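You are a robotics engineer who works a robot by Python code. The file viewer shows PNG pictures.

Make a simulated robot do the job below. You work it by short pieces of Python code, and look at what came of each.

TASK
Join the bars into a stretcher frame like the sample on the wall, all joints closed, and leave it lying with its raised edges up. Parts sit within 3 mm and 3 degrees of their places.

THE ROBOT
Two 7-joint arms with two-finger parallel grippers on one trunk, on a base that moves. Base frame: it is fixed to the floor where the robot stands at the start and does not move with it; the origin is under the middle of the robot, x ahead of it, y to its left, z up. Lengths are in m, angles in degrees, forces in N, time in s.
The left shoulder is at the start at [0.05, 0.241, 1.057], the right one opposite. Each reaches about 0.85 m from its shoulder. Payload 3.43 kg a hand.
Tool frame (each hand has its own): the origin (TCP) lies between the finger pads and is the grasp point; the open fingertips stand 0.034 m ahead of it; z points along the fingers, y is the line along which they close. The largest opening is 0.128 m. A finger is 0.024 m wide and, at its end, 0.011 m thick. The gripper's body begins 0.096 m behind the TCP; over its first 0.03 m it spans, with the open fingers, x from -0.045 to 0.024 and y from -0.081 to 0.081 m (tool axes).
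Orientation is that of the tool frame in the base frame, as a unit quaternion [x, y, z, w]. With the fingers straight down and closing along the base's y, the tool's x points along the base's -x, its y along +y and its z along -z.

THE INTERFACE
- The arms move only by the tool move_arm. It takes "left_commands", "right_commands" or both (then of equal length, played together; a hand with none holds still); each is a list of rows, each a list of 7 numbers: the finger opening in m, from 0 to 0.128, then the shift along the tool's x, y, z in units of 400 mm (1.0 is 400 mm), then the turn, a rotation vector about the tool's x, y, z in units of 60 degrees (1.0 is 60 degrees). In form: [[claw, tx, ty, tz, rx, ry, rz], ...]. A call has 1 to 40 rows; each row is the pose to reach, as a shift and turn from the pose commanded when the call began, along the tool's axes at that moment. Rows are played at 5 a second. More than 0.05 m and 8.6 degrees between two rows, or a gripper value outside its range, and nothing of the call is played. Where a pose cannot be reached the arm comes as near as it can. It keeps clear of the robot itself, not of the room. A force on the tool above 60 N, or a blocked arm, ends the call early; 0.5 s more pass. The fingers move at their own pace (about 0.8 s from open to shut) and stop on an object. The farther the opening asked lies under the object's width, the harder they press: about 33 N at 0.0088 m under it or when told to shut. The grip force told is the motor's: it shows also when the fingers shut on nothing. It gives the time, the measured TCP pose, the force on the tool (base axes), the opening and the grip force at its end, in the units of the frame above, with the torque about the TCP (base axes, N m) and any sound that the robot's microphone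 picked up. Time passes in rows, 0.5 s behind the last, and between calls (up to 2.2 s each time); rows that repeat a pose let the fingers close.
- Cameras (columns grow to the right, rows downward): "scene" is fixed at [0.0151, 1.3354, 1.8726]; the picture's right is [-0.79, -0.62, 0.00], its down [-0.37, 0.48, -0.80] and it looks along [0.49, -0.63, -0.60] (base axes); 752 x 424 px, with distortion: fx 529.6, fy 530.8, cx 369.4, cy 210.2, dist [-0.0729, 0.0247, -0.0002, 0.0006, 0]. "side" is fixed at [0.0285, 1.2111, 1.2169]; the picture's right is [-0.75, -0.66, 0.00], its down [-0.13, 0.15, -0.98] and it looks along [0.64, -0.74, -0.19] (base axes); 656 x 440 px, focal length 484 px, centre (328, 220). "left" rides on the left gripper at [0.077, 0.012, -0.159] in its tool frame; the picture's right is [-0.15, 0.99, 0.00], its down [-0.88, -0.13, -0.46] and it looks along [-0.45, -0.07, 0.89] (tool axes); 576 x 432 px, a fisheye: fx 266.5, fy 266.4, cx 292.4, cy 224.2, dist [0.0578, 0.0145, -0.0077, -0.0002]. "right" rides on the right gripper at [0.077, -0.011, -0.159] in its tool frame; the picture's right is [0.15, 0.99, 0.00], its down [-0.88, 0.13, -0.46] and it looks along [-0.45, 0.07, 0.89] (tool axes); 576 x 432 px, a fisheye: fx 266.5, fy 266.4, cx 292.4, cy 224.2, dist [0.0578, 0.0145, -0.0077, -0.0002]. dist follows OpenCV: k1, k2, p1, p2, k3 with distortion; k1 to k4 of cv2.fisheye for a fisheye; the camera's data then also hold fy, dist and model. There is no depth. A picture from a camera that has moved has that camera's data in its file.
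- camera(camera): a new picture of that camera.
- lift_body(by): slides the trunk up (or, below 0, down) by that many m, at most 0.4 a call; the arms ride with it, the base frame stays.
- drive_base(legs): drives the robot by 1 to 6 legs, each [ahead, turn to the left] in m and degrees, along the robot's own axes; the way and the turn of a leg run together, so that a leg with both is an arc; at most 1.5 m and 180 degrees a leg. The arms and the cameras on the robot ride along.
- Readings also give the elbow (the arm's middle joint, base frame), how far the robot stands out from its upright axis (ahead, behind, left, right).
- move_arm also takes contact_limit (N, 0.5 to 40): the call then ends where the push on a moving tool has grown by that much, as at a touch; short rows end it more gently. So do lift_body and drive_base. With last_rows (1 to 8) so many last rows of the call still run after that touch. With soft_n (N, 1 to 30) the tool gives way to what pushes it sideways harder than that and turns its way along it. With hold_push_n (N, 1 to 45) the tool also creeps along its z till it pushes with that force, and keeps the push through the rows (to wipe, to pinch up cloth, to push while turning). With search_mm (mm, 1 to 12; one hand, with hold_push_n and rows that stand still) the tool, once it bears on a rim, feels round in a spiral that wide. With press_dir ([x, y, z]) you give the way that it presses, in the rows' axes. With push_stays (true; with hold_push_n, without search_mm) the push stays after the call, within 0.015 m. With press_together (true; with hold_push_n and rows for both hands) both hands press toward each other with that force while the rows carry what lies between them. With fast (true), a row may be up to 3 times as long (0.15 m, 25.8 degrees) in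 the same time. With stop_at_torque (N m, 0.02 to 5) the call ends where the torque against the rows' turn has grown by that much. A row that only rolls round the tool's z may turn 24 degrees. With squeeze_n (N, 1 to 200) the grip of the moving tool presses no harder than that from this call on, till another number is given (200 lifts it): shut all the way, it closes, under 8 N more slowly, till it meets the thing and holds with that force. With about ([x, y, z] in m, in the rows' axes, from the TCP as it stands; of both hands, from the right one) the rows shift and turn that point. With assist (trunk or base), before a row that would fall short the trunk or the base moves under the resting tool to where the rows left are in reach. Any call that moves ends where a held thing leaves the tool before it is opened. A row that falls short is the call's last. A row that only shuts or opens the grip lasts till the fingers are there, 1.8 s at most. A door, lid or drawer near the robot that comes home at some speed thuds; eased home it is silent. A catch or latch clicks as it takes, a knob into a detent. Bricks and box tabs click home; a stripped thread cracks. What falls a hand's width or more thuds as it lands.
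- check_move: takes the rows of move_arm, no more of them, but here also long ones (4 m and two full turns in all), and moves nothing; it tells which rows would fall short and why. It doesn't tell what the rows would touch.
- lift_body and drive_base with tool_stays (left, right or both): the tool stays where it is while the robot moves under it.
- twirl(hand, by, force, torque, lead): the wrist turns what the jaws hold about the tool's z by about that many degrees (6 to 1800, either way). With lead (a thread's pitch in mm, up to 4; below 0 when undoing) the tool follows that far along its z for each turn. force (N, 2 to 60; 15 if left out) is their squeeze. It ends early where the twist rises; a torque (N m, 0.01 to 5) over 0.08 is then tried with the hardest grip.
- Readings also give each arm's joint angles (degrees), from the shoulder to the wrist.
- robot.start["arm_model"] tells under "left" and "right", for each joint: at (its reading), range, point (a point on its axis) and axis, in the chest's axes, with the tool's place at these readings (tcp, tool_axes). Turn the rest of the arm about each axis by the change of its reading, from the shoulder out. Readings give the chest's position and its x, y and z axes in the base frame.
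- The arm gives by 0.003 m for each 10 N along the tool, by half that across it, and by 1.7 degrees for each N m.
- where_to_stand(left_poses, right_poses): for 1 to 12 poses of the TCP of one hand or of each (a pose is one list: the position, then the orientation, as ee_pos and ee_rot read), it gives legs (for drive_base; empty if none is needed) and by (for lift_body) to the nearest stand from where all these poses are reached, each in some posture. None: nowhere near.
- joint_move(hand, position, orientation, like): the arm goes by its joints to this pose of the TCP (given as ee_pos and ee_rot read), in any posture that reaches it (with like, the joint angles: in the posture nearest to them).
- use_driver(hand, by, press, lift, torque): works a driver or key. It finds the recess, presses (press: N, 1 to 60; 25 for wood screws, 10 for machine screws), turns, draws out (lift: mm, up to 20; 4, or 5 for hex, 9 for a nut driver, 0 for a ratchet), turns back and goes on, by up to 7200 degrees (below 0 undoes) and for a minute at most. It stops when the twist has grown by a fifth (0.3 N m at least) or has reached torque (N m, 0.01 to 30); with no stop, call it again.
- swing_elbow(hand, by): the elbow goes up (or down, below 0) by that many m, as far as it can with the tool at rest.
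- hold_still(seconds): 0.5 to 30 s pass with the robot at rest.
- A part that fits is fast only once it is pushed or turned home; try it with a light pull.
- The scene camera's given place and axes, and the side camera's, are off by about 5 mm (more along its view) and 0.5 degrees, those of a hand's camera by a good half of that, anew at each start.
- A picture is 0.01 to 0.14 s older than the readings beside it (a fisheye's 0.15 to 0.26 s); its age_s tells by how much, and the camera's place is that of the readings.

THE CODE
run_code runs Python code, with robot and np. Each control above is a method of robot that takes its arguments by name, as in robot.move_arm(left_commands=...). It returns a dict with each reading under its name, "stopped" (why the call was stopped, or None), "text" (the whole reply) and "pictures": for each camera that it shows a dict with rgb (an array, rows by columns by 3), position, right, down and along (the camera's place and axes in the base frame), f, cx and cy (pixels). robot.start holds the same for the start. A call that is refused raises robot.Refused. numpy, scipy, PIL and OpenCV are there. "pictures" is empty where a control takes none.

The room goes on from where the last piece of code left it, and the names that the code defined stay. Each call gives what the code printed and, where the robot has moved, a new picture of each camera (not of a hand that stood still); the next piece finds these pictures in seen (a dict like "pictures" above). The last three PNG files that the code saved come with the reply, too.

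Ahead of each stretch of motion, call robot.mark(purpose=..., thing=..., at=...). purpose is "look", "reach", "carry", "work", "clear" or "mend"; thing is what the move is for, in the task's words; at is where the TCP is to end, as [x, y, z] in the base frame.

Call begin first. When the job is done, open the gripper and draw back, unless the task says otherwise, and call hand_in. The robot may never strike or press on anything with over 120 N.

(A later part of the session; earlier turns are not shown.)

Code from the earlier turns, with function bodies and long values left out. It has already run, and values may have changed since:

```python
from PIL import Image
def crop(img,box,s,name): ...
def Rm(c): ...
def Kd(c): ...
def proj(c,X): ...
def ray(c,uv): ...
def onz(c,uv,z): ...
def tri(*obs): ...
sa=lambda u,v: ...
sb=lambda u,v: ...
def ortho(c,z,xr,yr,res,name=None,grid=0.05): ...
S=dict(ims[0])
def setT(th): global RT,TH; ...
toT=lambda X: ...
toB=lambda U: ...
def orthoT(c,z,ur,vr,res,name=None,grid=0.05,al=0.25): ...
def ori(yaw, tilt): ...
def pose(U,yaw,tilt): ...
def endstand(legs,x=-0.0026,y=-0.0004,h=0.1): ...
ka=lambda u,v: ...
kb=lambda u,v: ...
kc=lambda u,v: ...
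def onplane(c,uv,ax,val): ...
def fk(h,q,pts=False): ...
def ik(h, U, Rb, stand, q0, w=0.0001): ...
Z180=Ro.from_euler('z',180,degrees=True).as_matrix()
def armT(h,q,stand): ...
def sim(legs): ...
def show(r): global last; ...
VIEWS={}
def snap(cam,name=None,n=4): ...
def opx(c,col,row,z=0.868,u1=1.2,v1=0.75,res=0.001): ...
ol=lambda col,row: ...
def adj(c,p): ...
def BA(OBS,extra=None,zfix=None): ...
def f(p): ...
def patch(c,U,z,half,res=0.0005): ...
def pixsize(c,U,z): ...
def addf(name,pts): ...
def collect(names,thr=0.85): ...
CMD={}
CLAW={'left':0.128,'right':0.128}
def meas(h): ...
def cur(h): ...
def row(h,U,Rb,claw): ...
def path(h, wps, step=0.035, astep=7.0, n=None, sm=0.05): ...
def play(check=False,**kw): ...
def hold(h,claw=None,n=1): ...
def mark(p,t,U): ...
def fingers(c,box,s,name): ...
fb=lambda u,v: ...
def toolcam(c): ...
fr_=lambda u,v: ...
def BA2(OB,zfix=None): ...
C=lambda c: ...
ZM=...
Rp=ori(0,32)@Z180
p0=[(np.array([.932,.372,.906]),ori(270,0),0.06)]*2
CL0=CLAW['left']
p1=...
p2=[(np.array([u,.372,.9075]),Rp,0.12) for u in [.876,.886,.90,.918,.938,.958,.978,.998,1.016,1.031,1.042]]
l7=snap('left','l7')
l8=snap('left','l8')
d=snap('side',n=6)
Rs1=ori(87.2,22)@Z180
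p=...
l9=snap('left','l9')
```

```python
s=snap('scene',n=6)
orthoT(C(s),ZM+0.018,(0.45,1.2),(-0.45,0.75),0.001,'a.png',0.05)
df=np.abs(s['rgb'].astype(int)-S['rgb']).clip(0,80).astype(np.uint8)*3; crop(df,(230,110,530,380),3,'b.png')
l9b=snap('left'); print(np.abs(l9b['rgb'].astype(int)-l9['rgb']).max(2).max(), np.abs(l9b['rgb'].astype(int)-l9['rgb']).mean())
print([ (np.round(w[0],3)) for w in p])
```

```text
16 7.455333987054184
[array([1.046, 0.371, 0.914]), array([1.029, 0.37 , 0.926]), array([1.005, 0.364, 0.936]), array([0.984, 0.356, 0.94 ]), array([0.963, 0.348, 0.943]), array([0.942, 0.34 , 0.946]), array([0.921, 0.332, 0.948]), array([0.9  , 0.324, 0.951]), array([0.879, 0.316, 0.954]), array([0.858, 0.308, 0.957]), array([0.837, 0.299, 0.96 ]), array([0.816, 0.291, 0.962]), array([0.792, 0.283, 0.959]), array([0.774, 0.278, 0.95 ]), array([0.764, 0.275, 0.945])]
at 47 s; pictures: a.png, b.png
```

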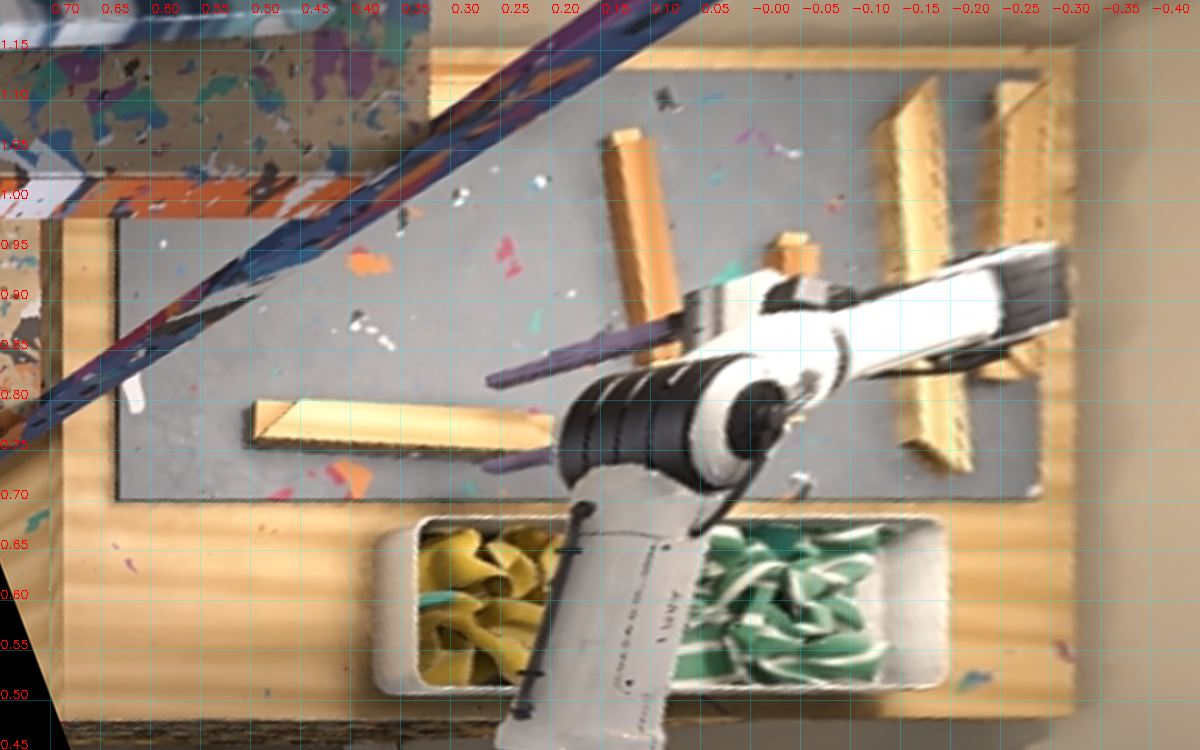

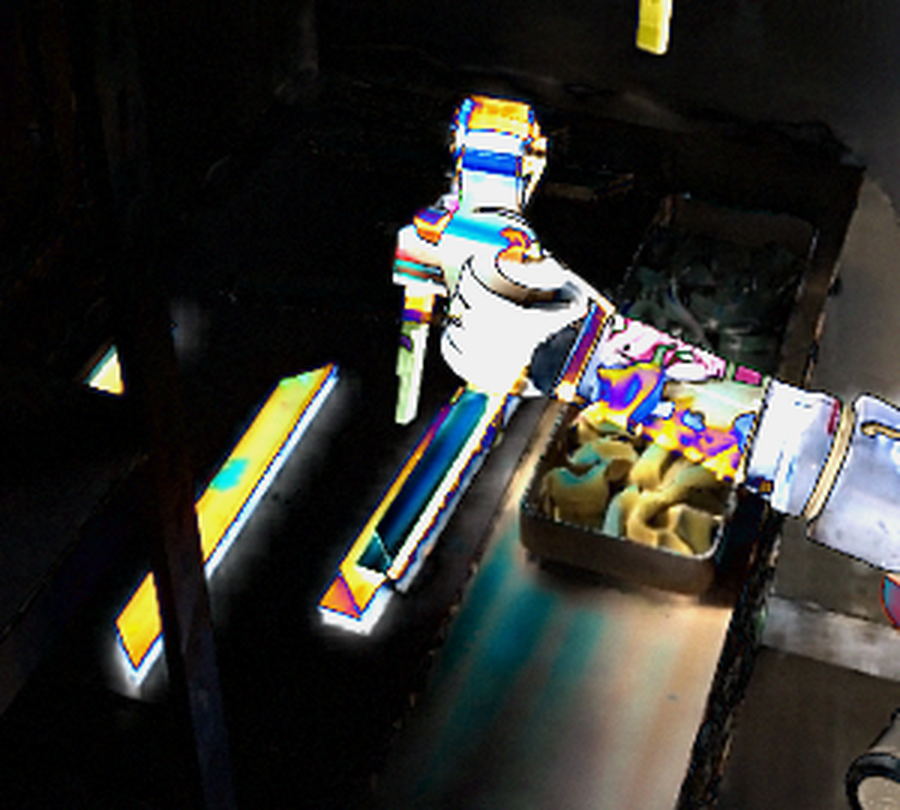

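```python
l9b=snap('left'); s=snap('scene',n=4); d=snap('side',n=4)
print(l9b['age_s'],s['age_s'],d['age_s'],robot.camera(camera='left')['text'])
a=orthoT(C(l9b),ZM+0.018,(0.68,0.9),(0.1,0.56),0.0004,None,0.02,0.15)
b=orthoT(C(s),ZM+0.018,(0.68,0.9),(0.1,0.56),0.0004,None,0.02,0.15)
c=orthoT(C(d),ZM+0.018,(0.68,0.9),(0.1,0.56),0.0004,None,0.02,0.15)
Image.fromarray(np.vstack([a,b,c])).save('a.png')
```

```text
0.198 0.02 0.032 taken
at 47 s; pictures: a.png
```

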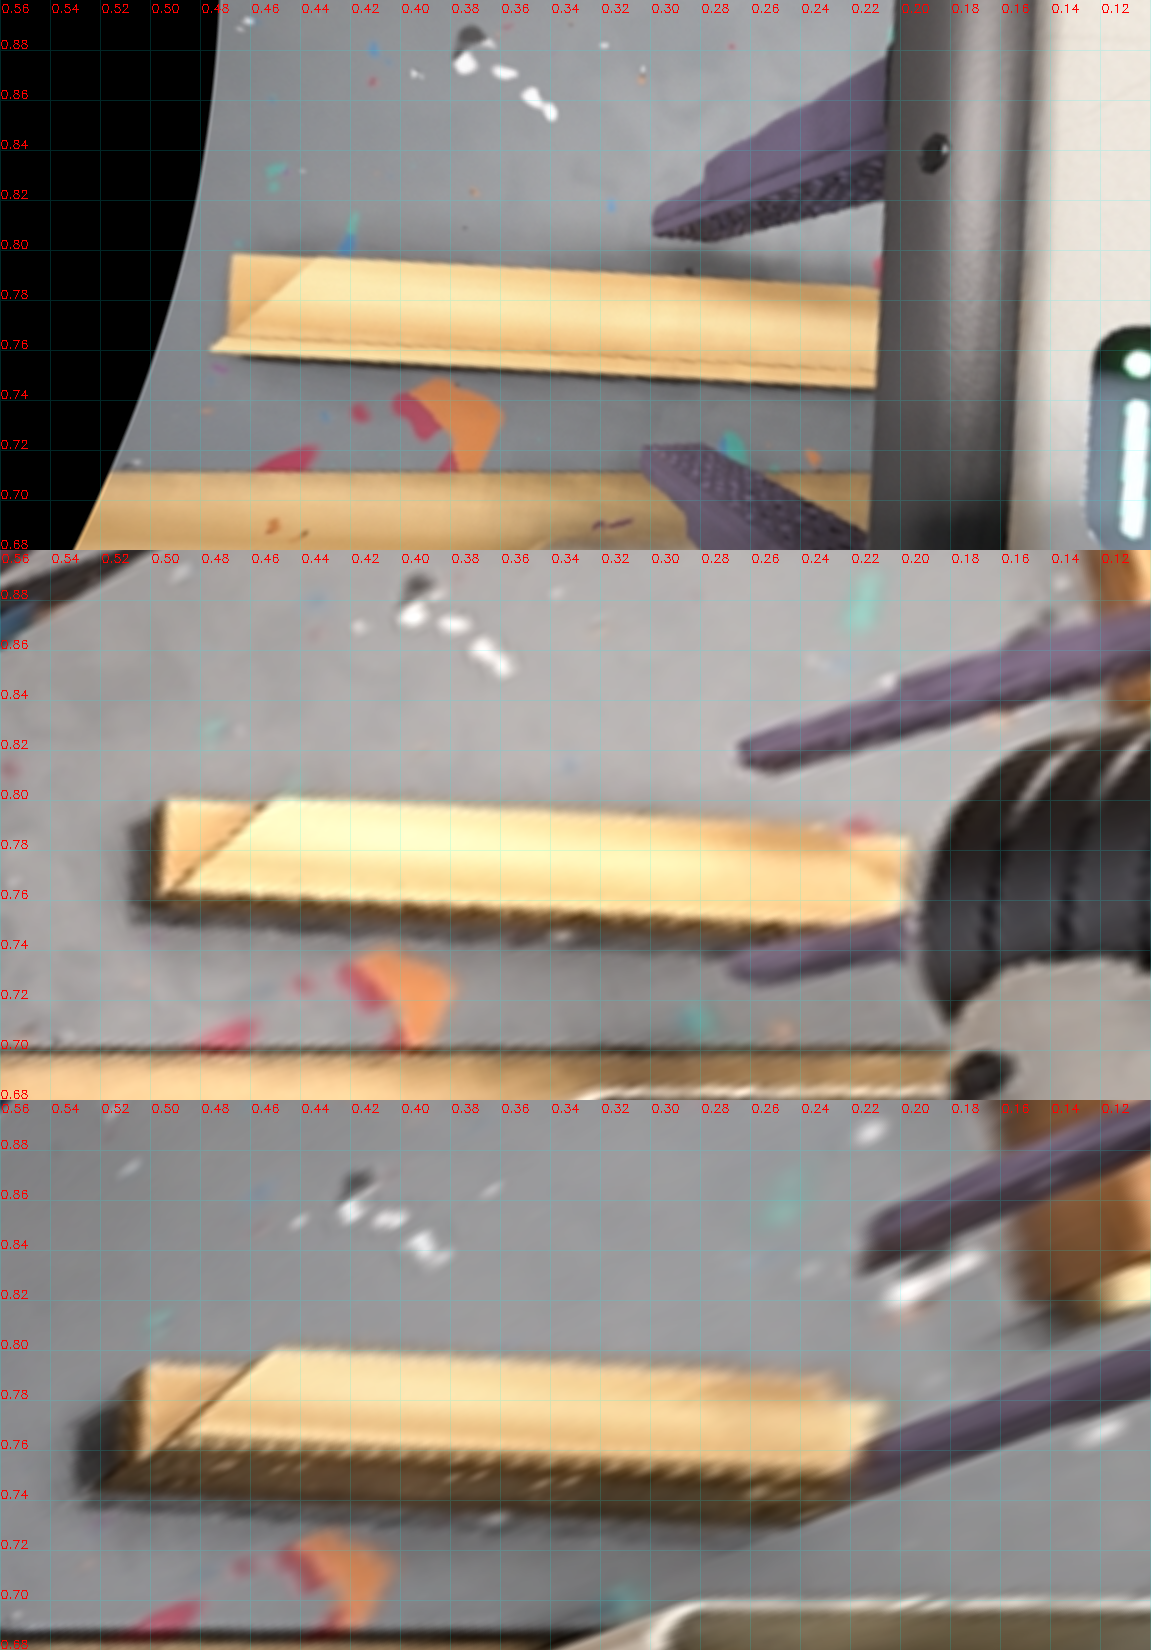

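```python
show(robot.hold_still(seconds=0.7))
VIEWS.pop('l9')
l9=snap('left','l9'); s=snap('scene',n=4)
a=orthoT(C(l9),ZM+0.018,(0.68,0.9),(0.14,0.6),0.0004,None,0.02,0.15)
b=orthoT(C(s),ZM+0.018,(0.68,0.9),(0.14,0.6),0.0004,None,0.02,0.15)
Image.fromarray(np.vstack([a,b])).save('a.png')
```

```text
t 47.2 stopped: None
left U [0.7646 0.2747 0.9424] y [ 0.9986 -0.0519 -0.0027] z [ 0.017   0.3763 -0.9264] F [ 0.2  0.4 -1. ] T [-0.03  0.01 -0.01] w 0.0712 0.1 q [101.7, 20.4, -106.1, 74.4, -83.6, 102.5, 159.4] elb [0.656 0.466 1.201]
right U [0.6152 0.0926 1.2891] y [0.3604 0.9328 0.0021] z [ 0.0025  0.0012 -1.    ] F [-0.2 -0.8 -0.2] T [-0.    0.03  0.01] w 0.1283 0.1 q [140.3, -1.3, -106.0, 42.4, 137.3, -115.9, 47.7] elb [ 0.374 -0.013  1.379]
base [0.2163 0.2774] -21.1 chest [0.2152 0.278  1.1455] out [0.6, 0.28, 0.402, 0.295]
['stops so far: 1']
at 47 s; pictures: scene, side, a.png
```

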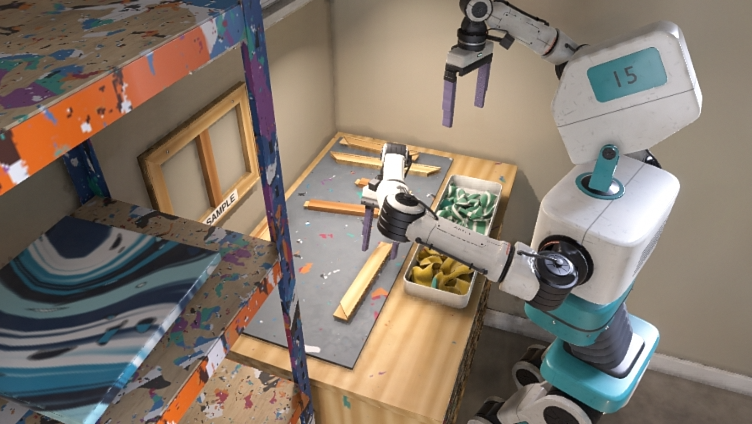

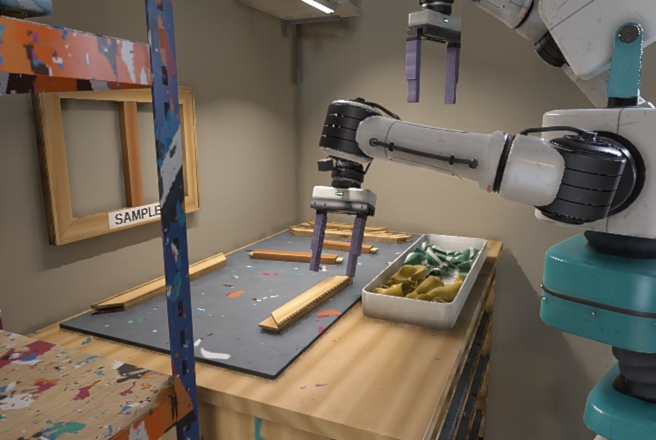

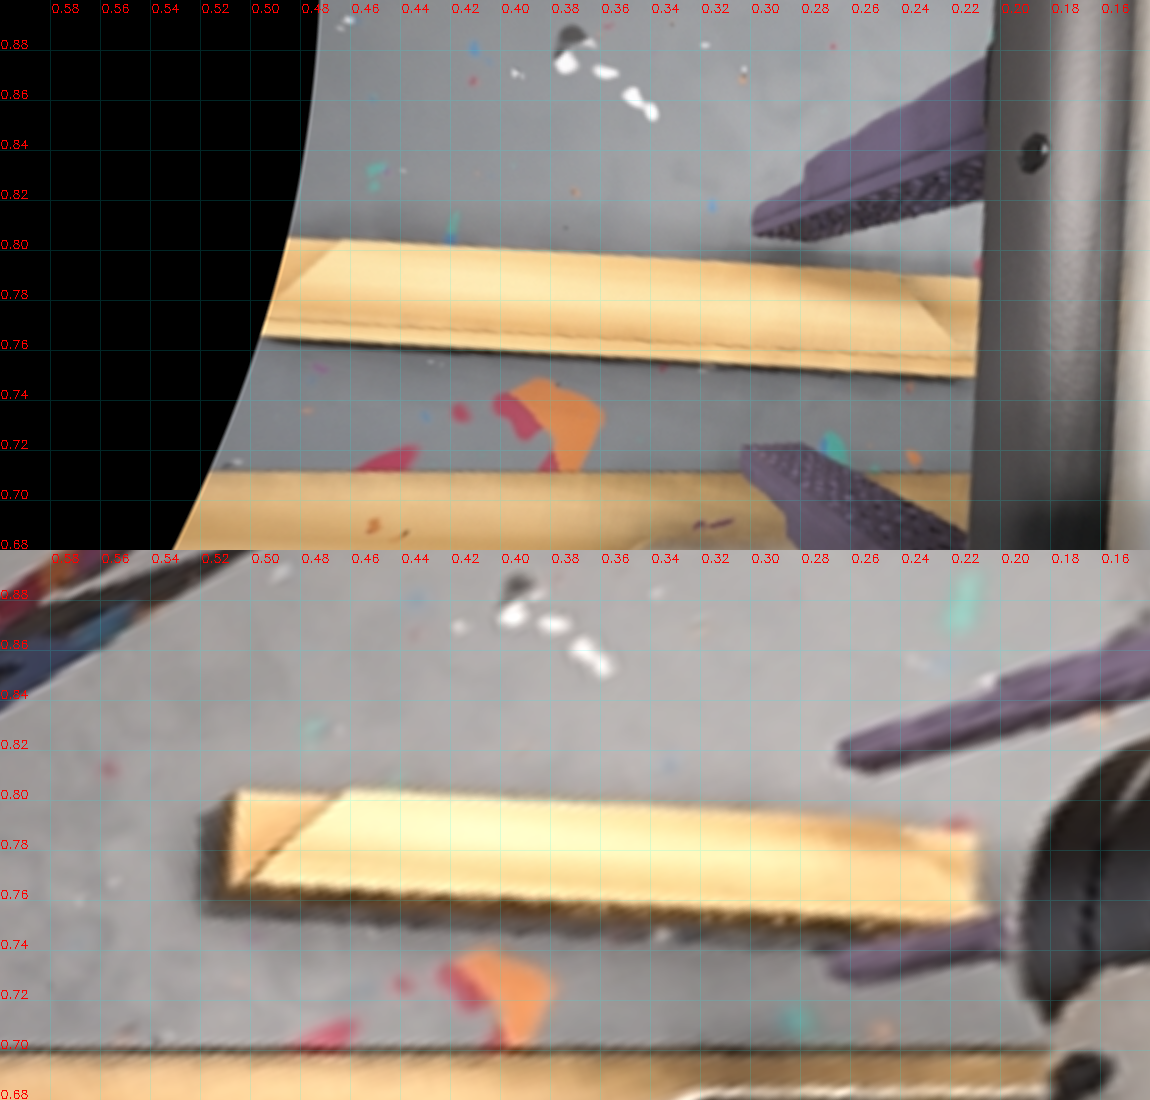

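```python
Rs1=ori(86.9,22)@Z180
mark('reach','first short bar',[.777,.339,.909])
p=path('left',[([.776,.333,.935],Rs1,0.068),([.777,.339,.909],Rs1,0.06)],step=0.022)
play(left=p+[(p[-1][0],Rs1,0.0)]*2)
l10=snap('left','l10')
orthoT(C(l10),ZM+0.018,(0.68,0.9),(0.2,0.6),0.0003,'a.png',0.02,0.15);
```

```text
t 49.5 stopped: None
left U [0.7776 0.3384 0.9068] y [ 0.9986 -0.0519 -0.0027] z [ 0.017   0.3763 -0.9264] F [0.4 0.1 1. ] T [-0.01  0.02  0.02] w 0.0396 32.6 q [99.7, 30.6, -108.6, 81.9, -88.0, 98.3, 157.3] elb [0.654 0.518 1.187]
right U [0.6153 0.0927 1.289 ] y [0.3604 0.9328 0.0021] z [ 0.0025  0.0012 -1.    ] F [-0.7  0.8 -0.1] T [ 0.01  0.01 -0.02] w 0.1283 0.1 q [140.3, -1.3, -106.0, 42.4, 137.3, -115.9, 47.7] elb [ 0.374 -0.013  1.379]
base [0.2163 0.2774] -21.1 chest [0.2152 0.278  1.1455] out [0.59, 0.28, 0.454, 0.295]
["left joints allow a turn about the tool's z of: [330.0, -10.0]", 'stops so far: 1']
at 50 s; pictures: scene, left, side, a.png
```

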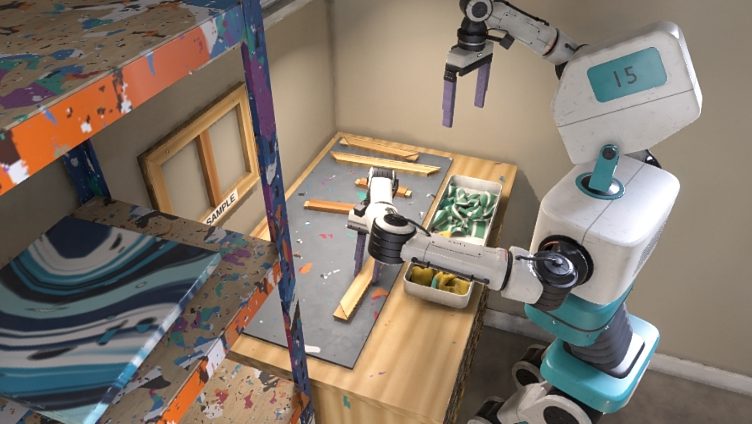

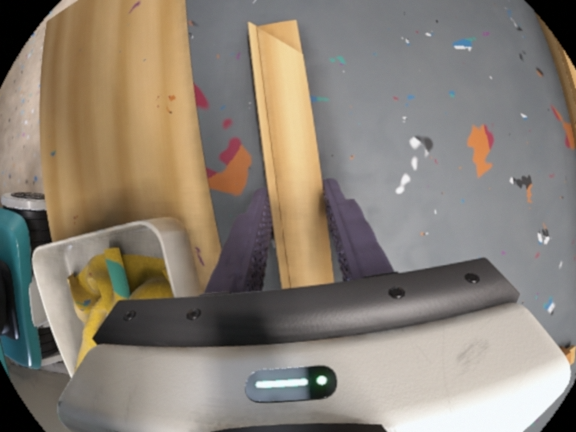

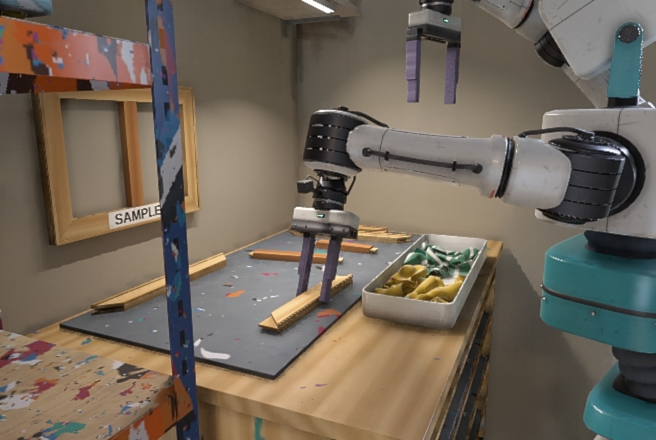

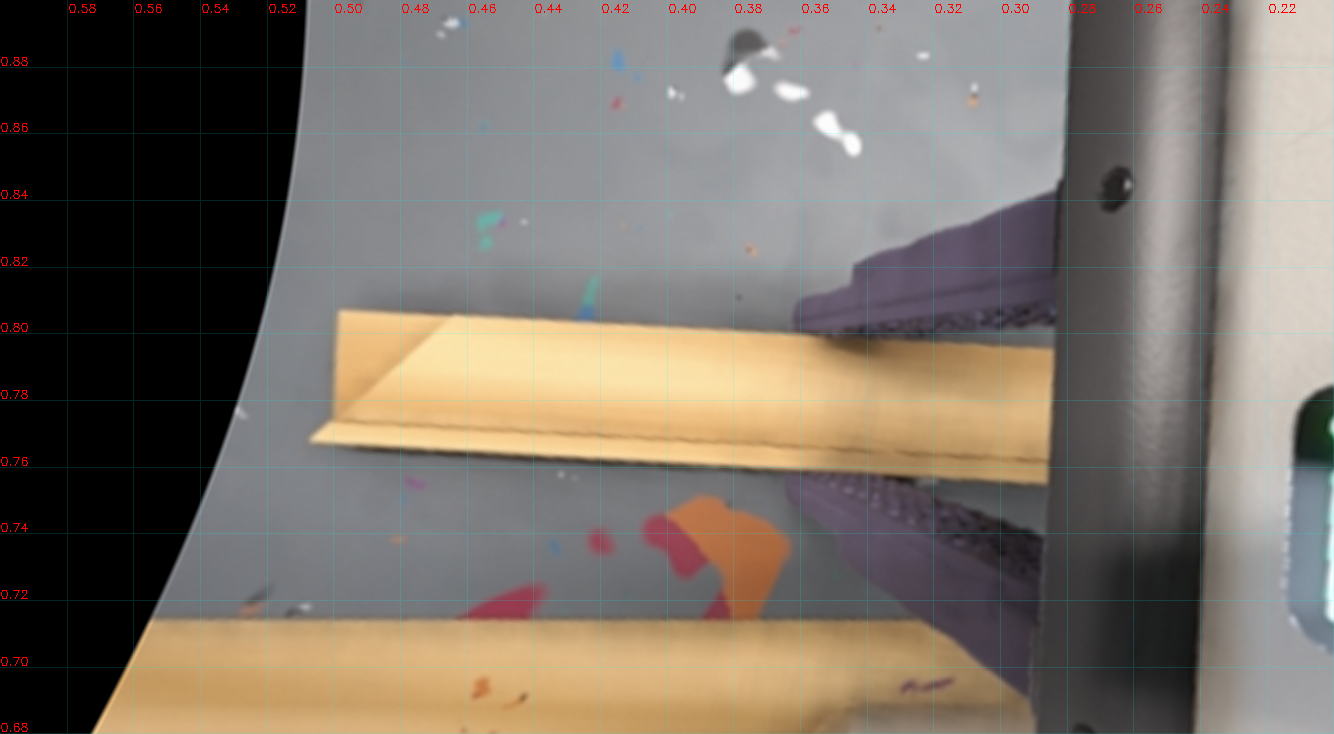

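```python
Ri=ori(0,22)@Z180
mark('carry','first short bar',[.9565,.551,.9095])
p=path('left',[([.782,.35,.935],Rs1,None),([.885,.545,.93],Ri,None),([.908,.552,.9098],Ri,None)],step=0.025,astep=7.5)
play(True,left=p+[(np.array([.965,.551,.9095]),Ri,0)])
play(left=p)
l11=snap('left','l11')
orthoT(C(l11),ZM+0.018,(0.9,1.15),(0.36,0.62),0.00025,'a.png',0.02,0.15);
d=snap('side',n=6); crop(d['rgb'],(80,265,250,350),8,'b.png')
```

```text
17 every row is in reach
t 53.2 stopped: None
left U [0.9073 0.551  0.9078] y [-0.0021 -1.      0.001 ] z [ 0.3808 -0.0017 -0.9247] F [-0.6 -0.6 -0.4] T [ 0.04  0.11 -0.01] w 0.0396 32.8 q [103.1, 70.1, -110.9, 85.6, -99.1, 64.2, 39.7] elb [0.564 0.71  1.168]
right U [0.6152 0.0926 1.2891] y [0.3604 0.9328 0.0021] z [ 0.0025  0.0012 -1.    ] F [-0.3  0.3  0.1] T [0.02 0.02 0.01] w 0.1283 0.1 q [140.3, -1.2, -106.0, 42.5, 137.3, -115.8, 47.8] elb [ 0.372 -0.012  1.381]
base [0.2163 0.2774] -21.1 chest [0.2152 0.278  1.1458] out [0.581, 0.28, 0.585, 0.295]
["left joints allow a turn about the tool's z of: [210.0, -130.0]", 'stops so far: 1']
at 53 s; pictures: scene, left, side, a.png, b.png
```

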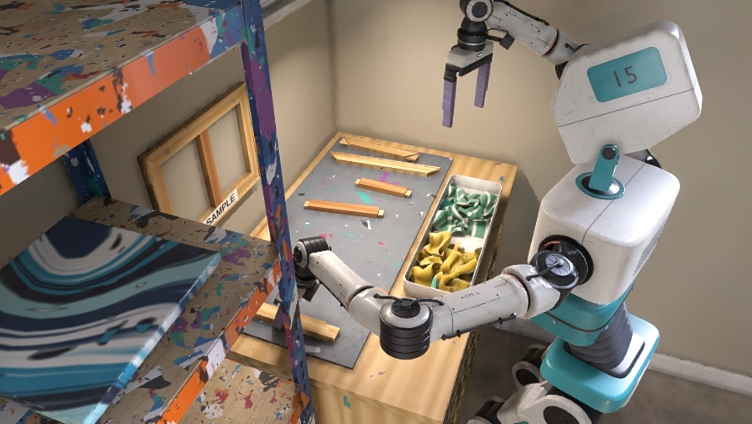

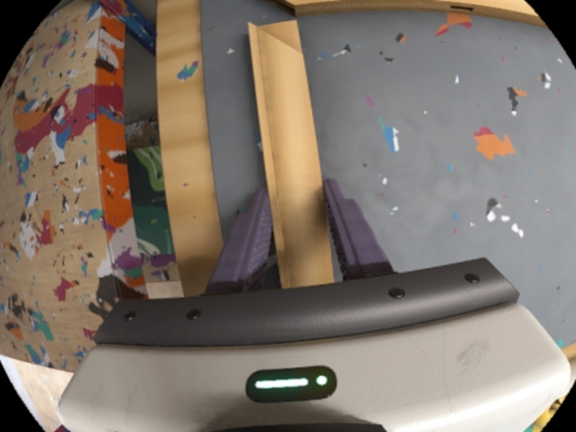

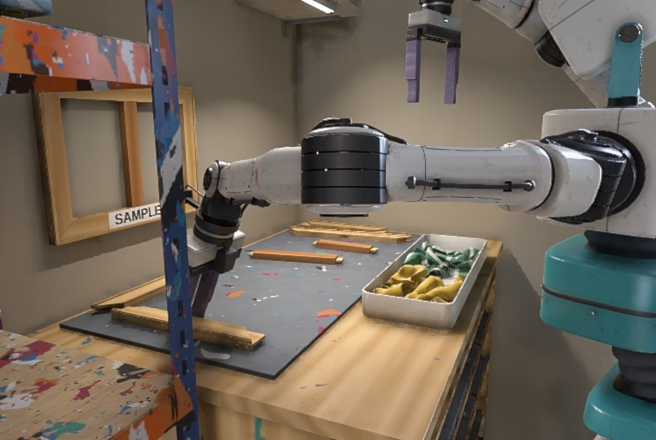

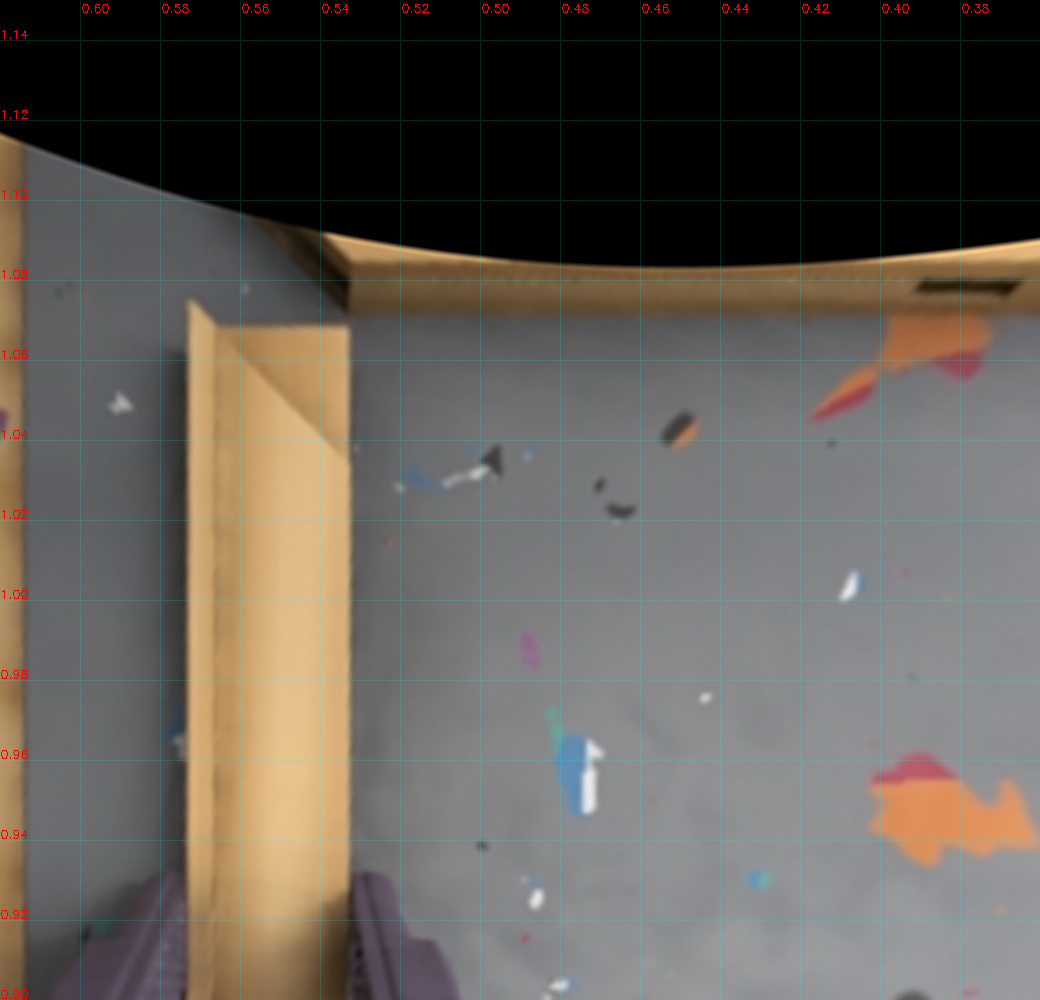

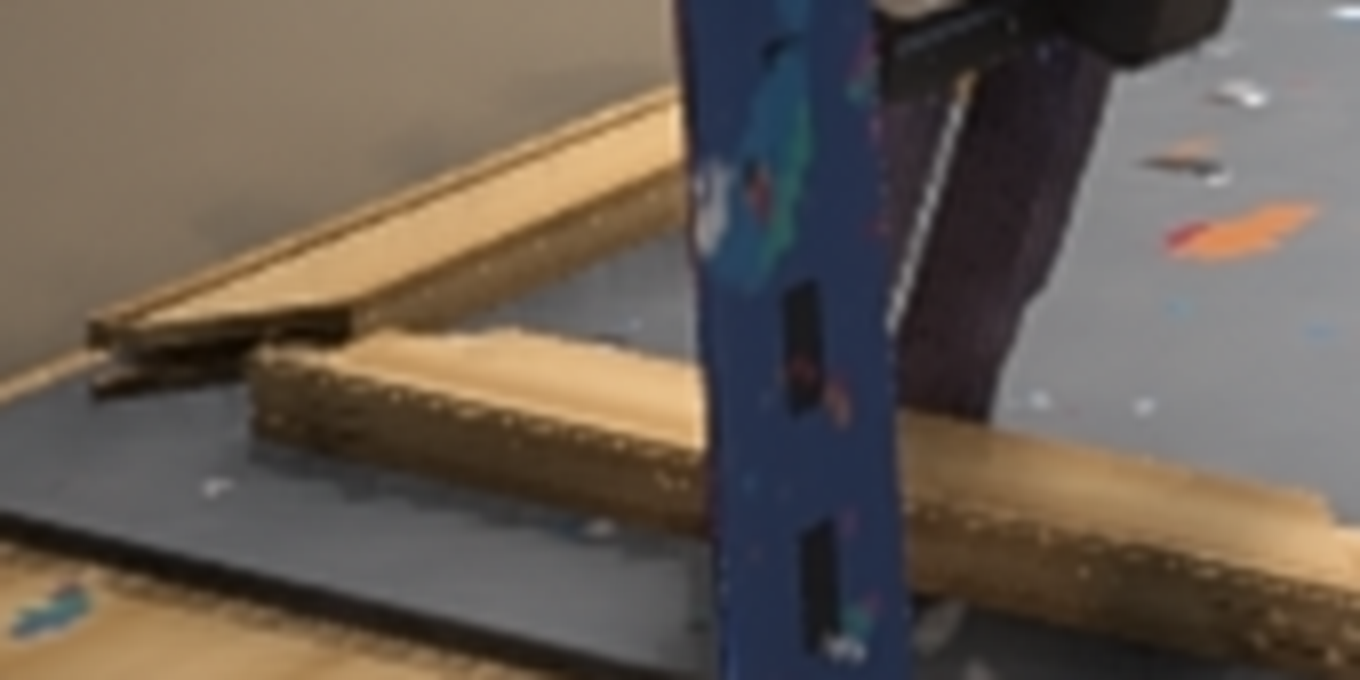

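```python
Ri=ori(0,21.65)@Z180
mark('work','first short bar',[.9575,.552,.9086])
p=[(np.array([u,.5523,.9086]),Ri,0) for u in [.911,.914,.918,.922,.927,.932,.937,.942,.947,.952,.956,.960]]
play(left=p,contact_limit=10)
l12=snap('left')
orthoT(C(l12),ZM+0.018,(0.9,1.15),(0.36,0.62),0.00025,'a.png',0.02,0.15);
d=snap('side',n=6); crop(d['rgb'],(80,265,250,350),8,'b.png')
```

```text
t 56.0 stopped: None
left U [0.9593 0.5508 0.9069] y [ 0.0014 -1.      0.0019] z [ 0.3693 -0.0012 -0.9293] F [-1.8  0.5  3.2] T [0.06 0.15 0.01] w 0.0395 32.7 q [101.6, 60.3, -112.4, 68.1, -90.9, 61.7, 30.4] elb [0.6   0.667 1.176]
right U [0.6148 0.0926 1.2892] y [0.3604 0.9328 0.0021] z [ 0.0025  0.0012 -1.    ] F [-0.2 -0.4 -0.2] T [-0.03 -0.01 -0.01] w 0.1283 0.1 q [140.3, -1.5, -106.0, 41.9, 137.2, -116.1, 47.5] elb [ 0.373 -0.01   1.378]
base [0.2163 0.2774] -21.1 chest [0.2142 0.2783 1.1446] out [0.628, 0.28, 0.578, 0.295]
["left joints allow a turn about the tool's z of: [200.0, -140.0]", 'stops so far: 1']
at 56 s; pictures: scene, left, side, a.png, b.png
```

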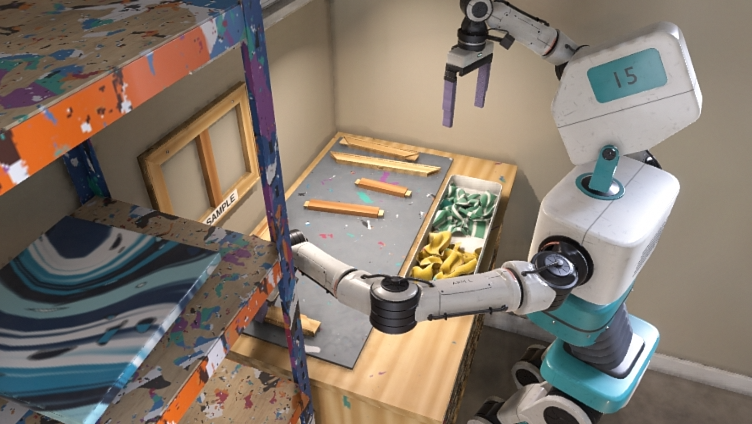

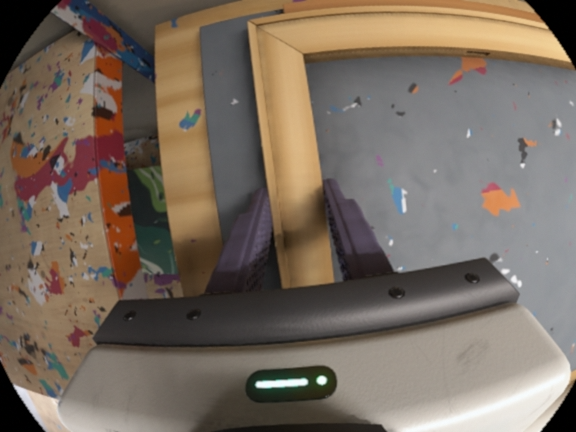

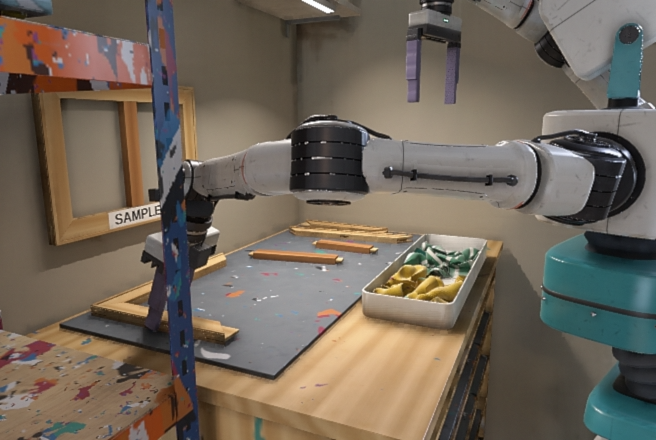

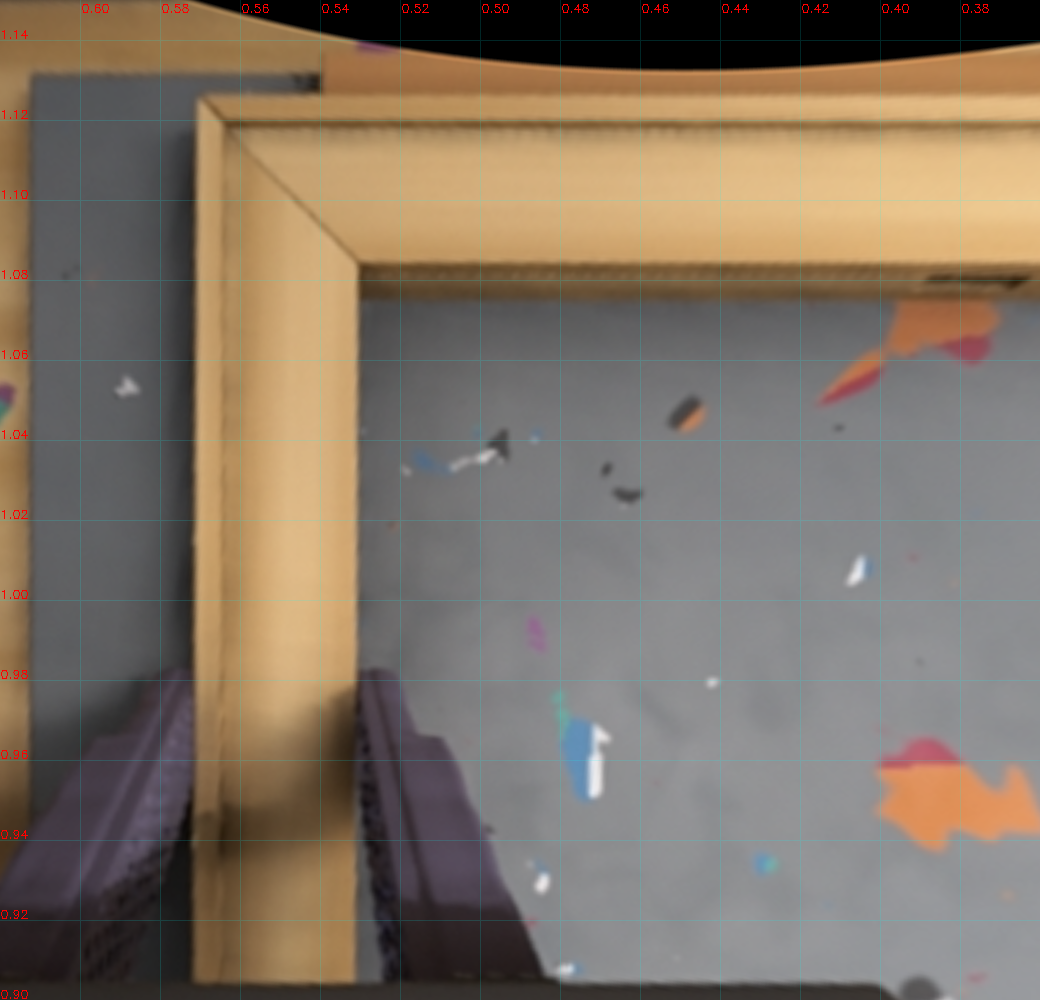

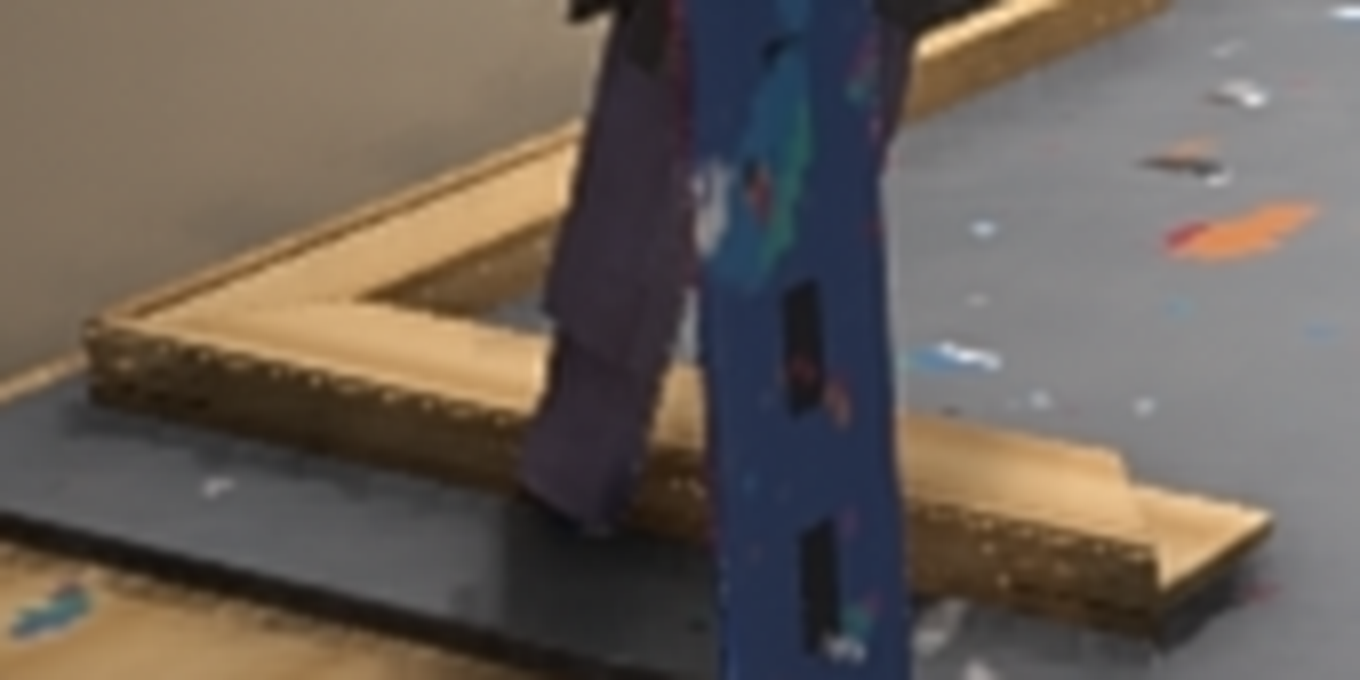

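```python
p=[(np.array([u,.5523,.9088]),Ri,0) for u in [.961,.962,.963,.9635,.9635,.9635]]
play(left=p,contact_limit=25)
l13=snap('left')
a=orthoT(C(l13),ZM+0.018,(0.98,1.15),(0.16,0.62),0.00033,None,0.02,0.15);b=orthoT(C(l12),ZM+0.018,(0.98,1.15),(0.16,0.62),0.00033,None,0.02,0.15)
Image.fromarray(np.vstack([b,a])).save('a.png')
```

```text
t 57.4 stopped: None
left U [0.9607 0.5516 0.9079] y [-0.0008 -1.      0.0012] z [ 0.3672 -0.0014 -0.9301] F [-8.2 -0.   0.9] T [-0.01 -0.01 -0.07] w 0.0395 33.0 q [101.3, 59.8, -112.1, 66.8, -90.2, 62.0, 29.4] elb [0.599 0.666 1.168]
right U [0.6148 0.0933 1.2911] y [0.3604 0.9328 0.0021] z [ 0.0044  0.0006 -1.    ] F [-0.1 -0.4 -0.8] T [-0.01  0.    0.05] w 0.1283 0.0 q [140.3, -1.5, -106.0, 41.9, 137.2, -116.1, 47.5] elb [ 0.373 -0.01   1.378]
base [0.2163 0.2774] -21.1 chest [0.2137 0.2784 1.1446] out [0.629, 0.28, 0.58, 0.295]
["left joints allow a turn about the tool's z of: [200.0, -140.0]", 'stops so far: 1']
at 57 s; pictures: scene, side, a.png
```

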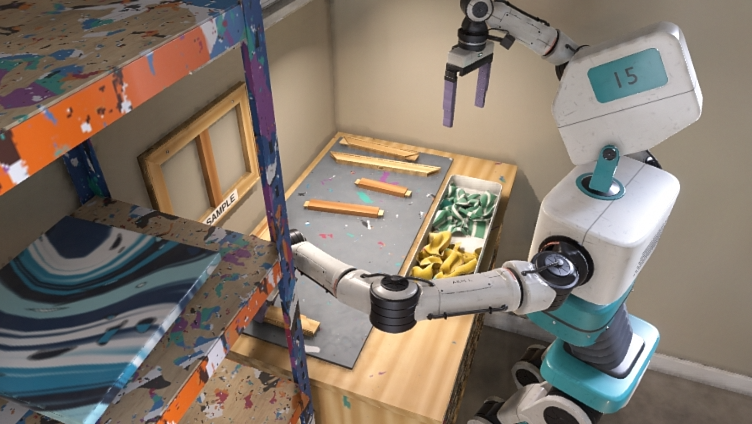

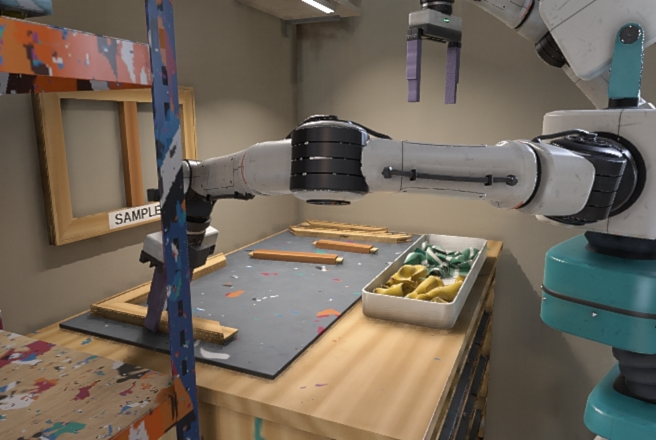

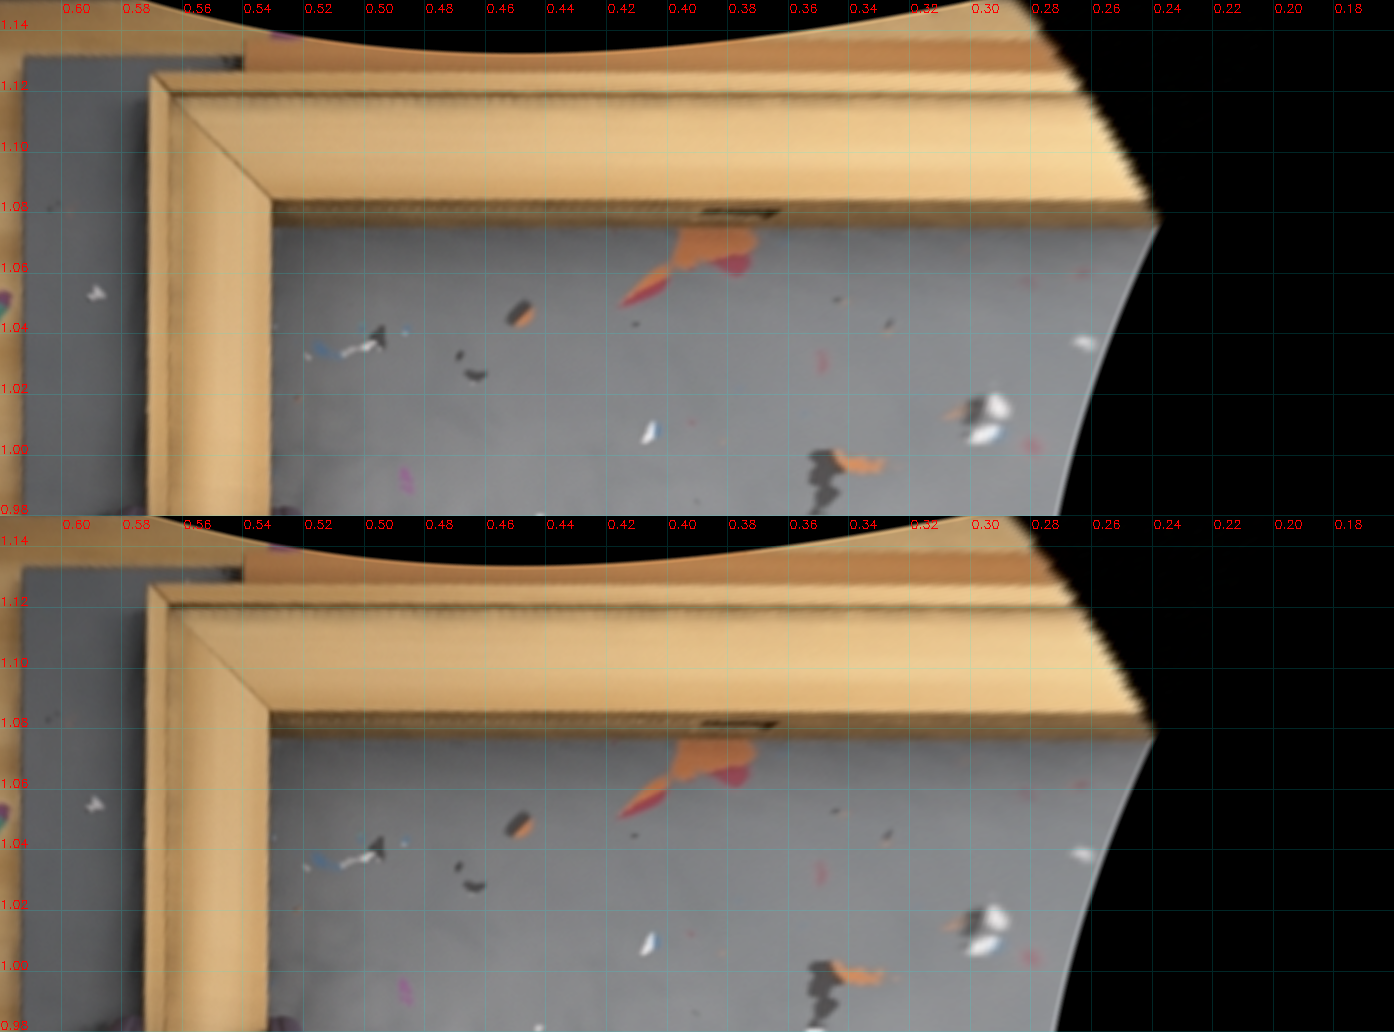

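```python
p=[(np.array([u,.5523,.9088]),Ri,0) for u in [.9655,.9675,.969,.969]]
play(left=p,contact_limit=25)
l14=snap('left')
p=[(np.array([u,.5523,.9090]),Ri,0) for u in [.964,.959,.9555,.9555]]
play(left=p)
l15=snap('left')
a=orthoT(C(l14),ZM+0.018,(0.98,1.15),(0.16,0.62),0.00033,None,0.02,0.15);b=orthoT(C(l15),ZM+0.018,(0.98,1.15),(0.16,0.62),0.00033,None,0.02,0.15)
Image.fromarray(np.vstack([a,b])).save('a.png')
```

```text
t 58.4 stopped: None
left U [0.9651 0.5524 0.9081] y [-0.005  -1.      0.0009] z [ 0.3576 -0.0026 -0.9339] F [-8.8  1.1  3.3] T [-0.01  0.09 -0.13] w 0.0395 33.0 q [100.7, 58.7, -111.8, 64.6, -89.2, 62.2, 27.8] elb [0.603 0.659 1.173]
right U [0.6145 0.0932 1.2911] y [0.3604 0.9328 0.0021] z [ 0.0044  0.0006 -1.    ] F [-0.1 -0.2 -0.4] T [ 0.02 -0.02 -0.02] w 0.1283 0.1 q [140.3, -1.5, -106.0, 41.9, 137.2, -116.1, 47.5] elb [ 0.373 -0.01   1.378]
base [0.2163 0.2774] -21.1 chest [0.215  0.2788 1.1455] out [0.633, 0.28, 0.582, 0.295]
["left joints allow a turn about the tool's z of: [200.0, -140.0]", 'stops so far: 1']
t 59.4 stopped: None
left U [0.9546 0.5508 0.9068] y [ 0.0015 -1.      0.0016] z [ 0.3675 -0.0009 -0.93  ] F [0.5 0.5 0. ] T [0.04 0.23 0.  ] w 0.0396 32.9 q [101.7, 61.0, -112.2, 69.2, -91.3, 62.2, 31.0] elb [0.596 0.669 1.172]
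right U [0.615  0.0934 1.289 ] y [0.3623 0.9321 0.0021] z [ 0.0025  0.0012 -1.    ] F [ 0.4  0.4 -0.1] T [-0.01 -0.01 -0.03] w 0.1283 0.1 q [140.3, -1.5, -106.0, 41.8, 137.3, -116.1, 47.5] elb [ 0.373 -0.01   1.378]
base [0.2163 0.2774] -21.1 chest [0.2155 0.28   1.1448] out [0.625, 0.28, 0.577, 0.294]
["left joints allow a turn about the tool's z of: [200.0, -140.0]", 'stops so far: 1']
at 59 s; pictures: scene, left, side, a.png
```

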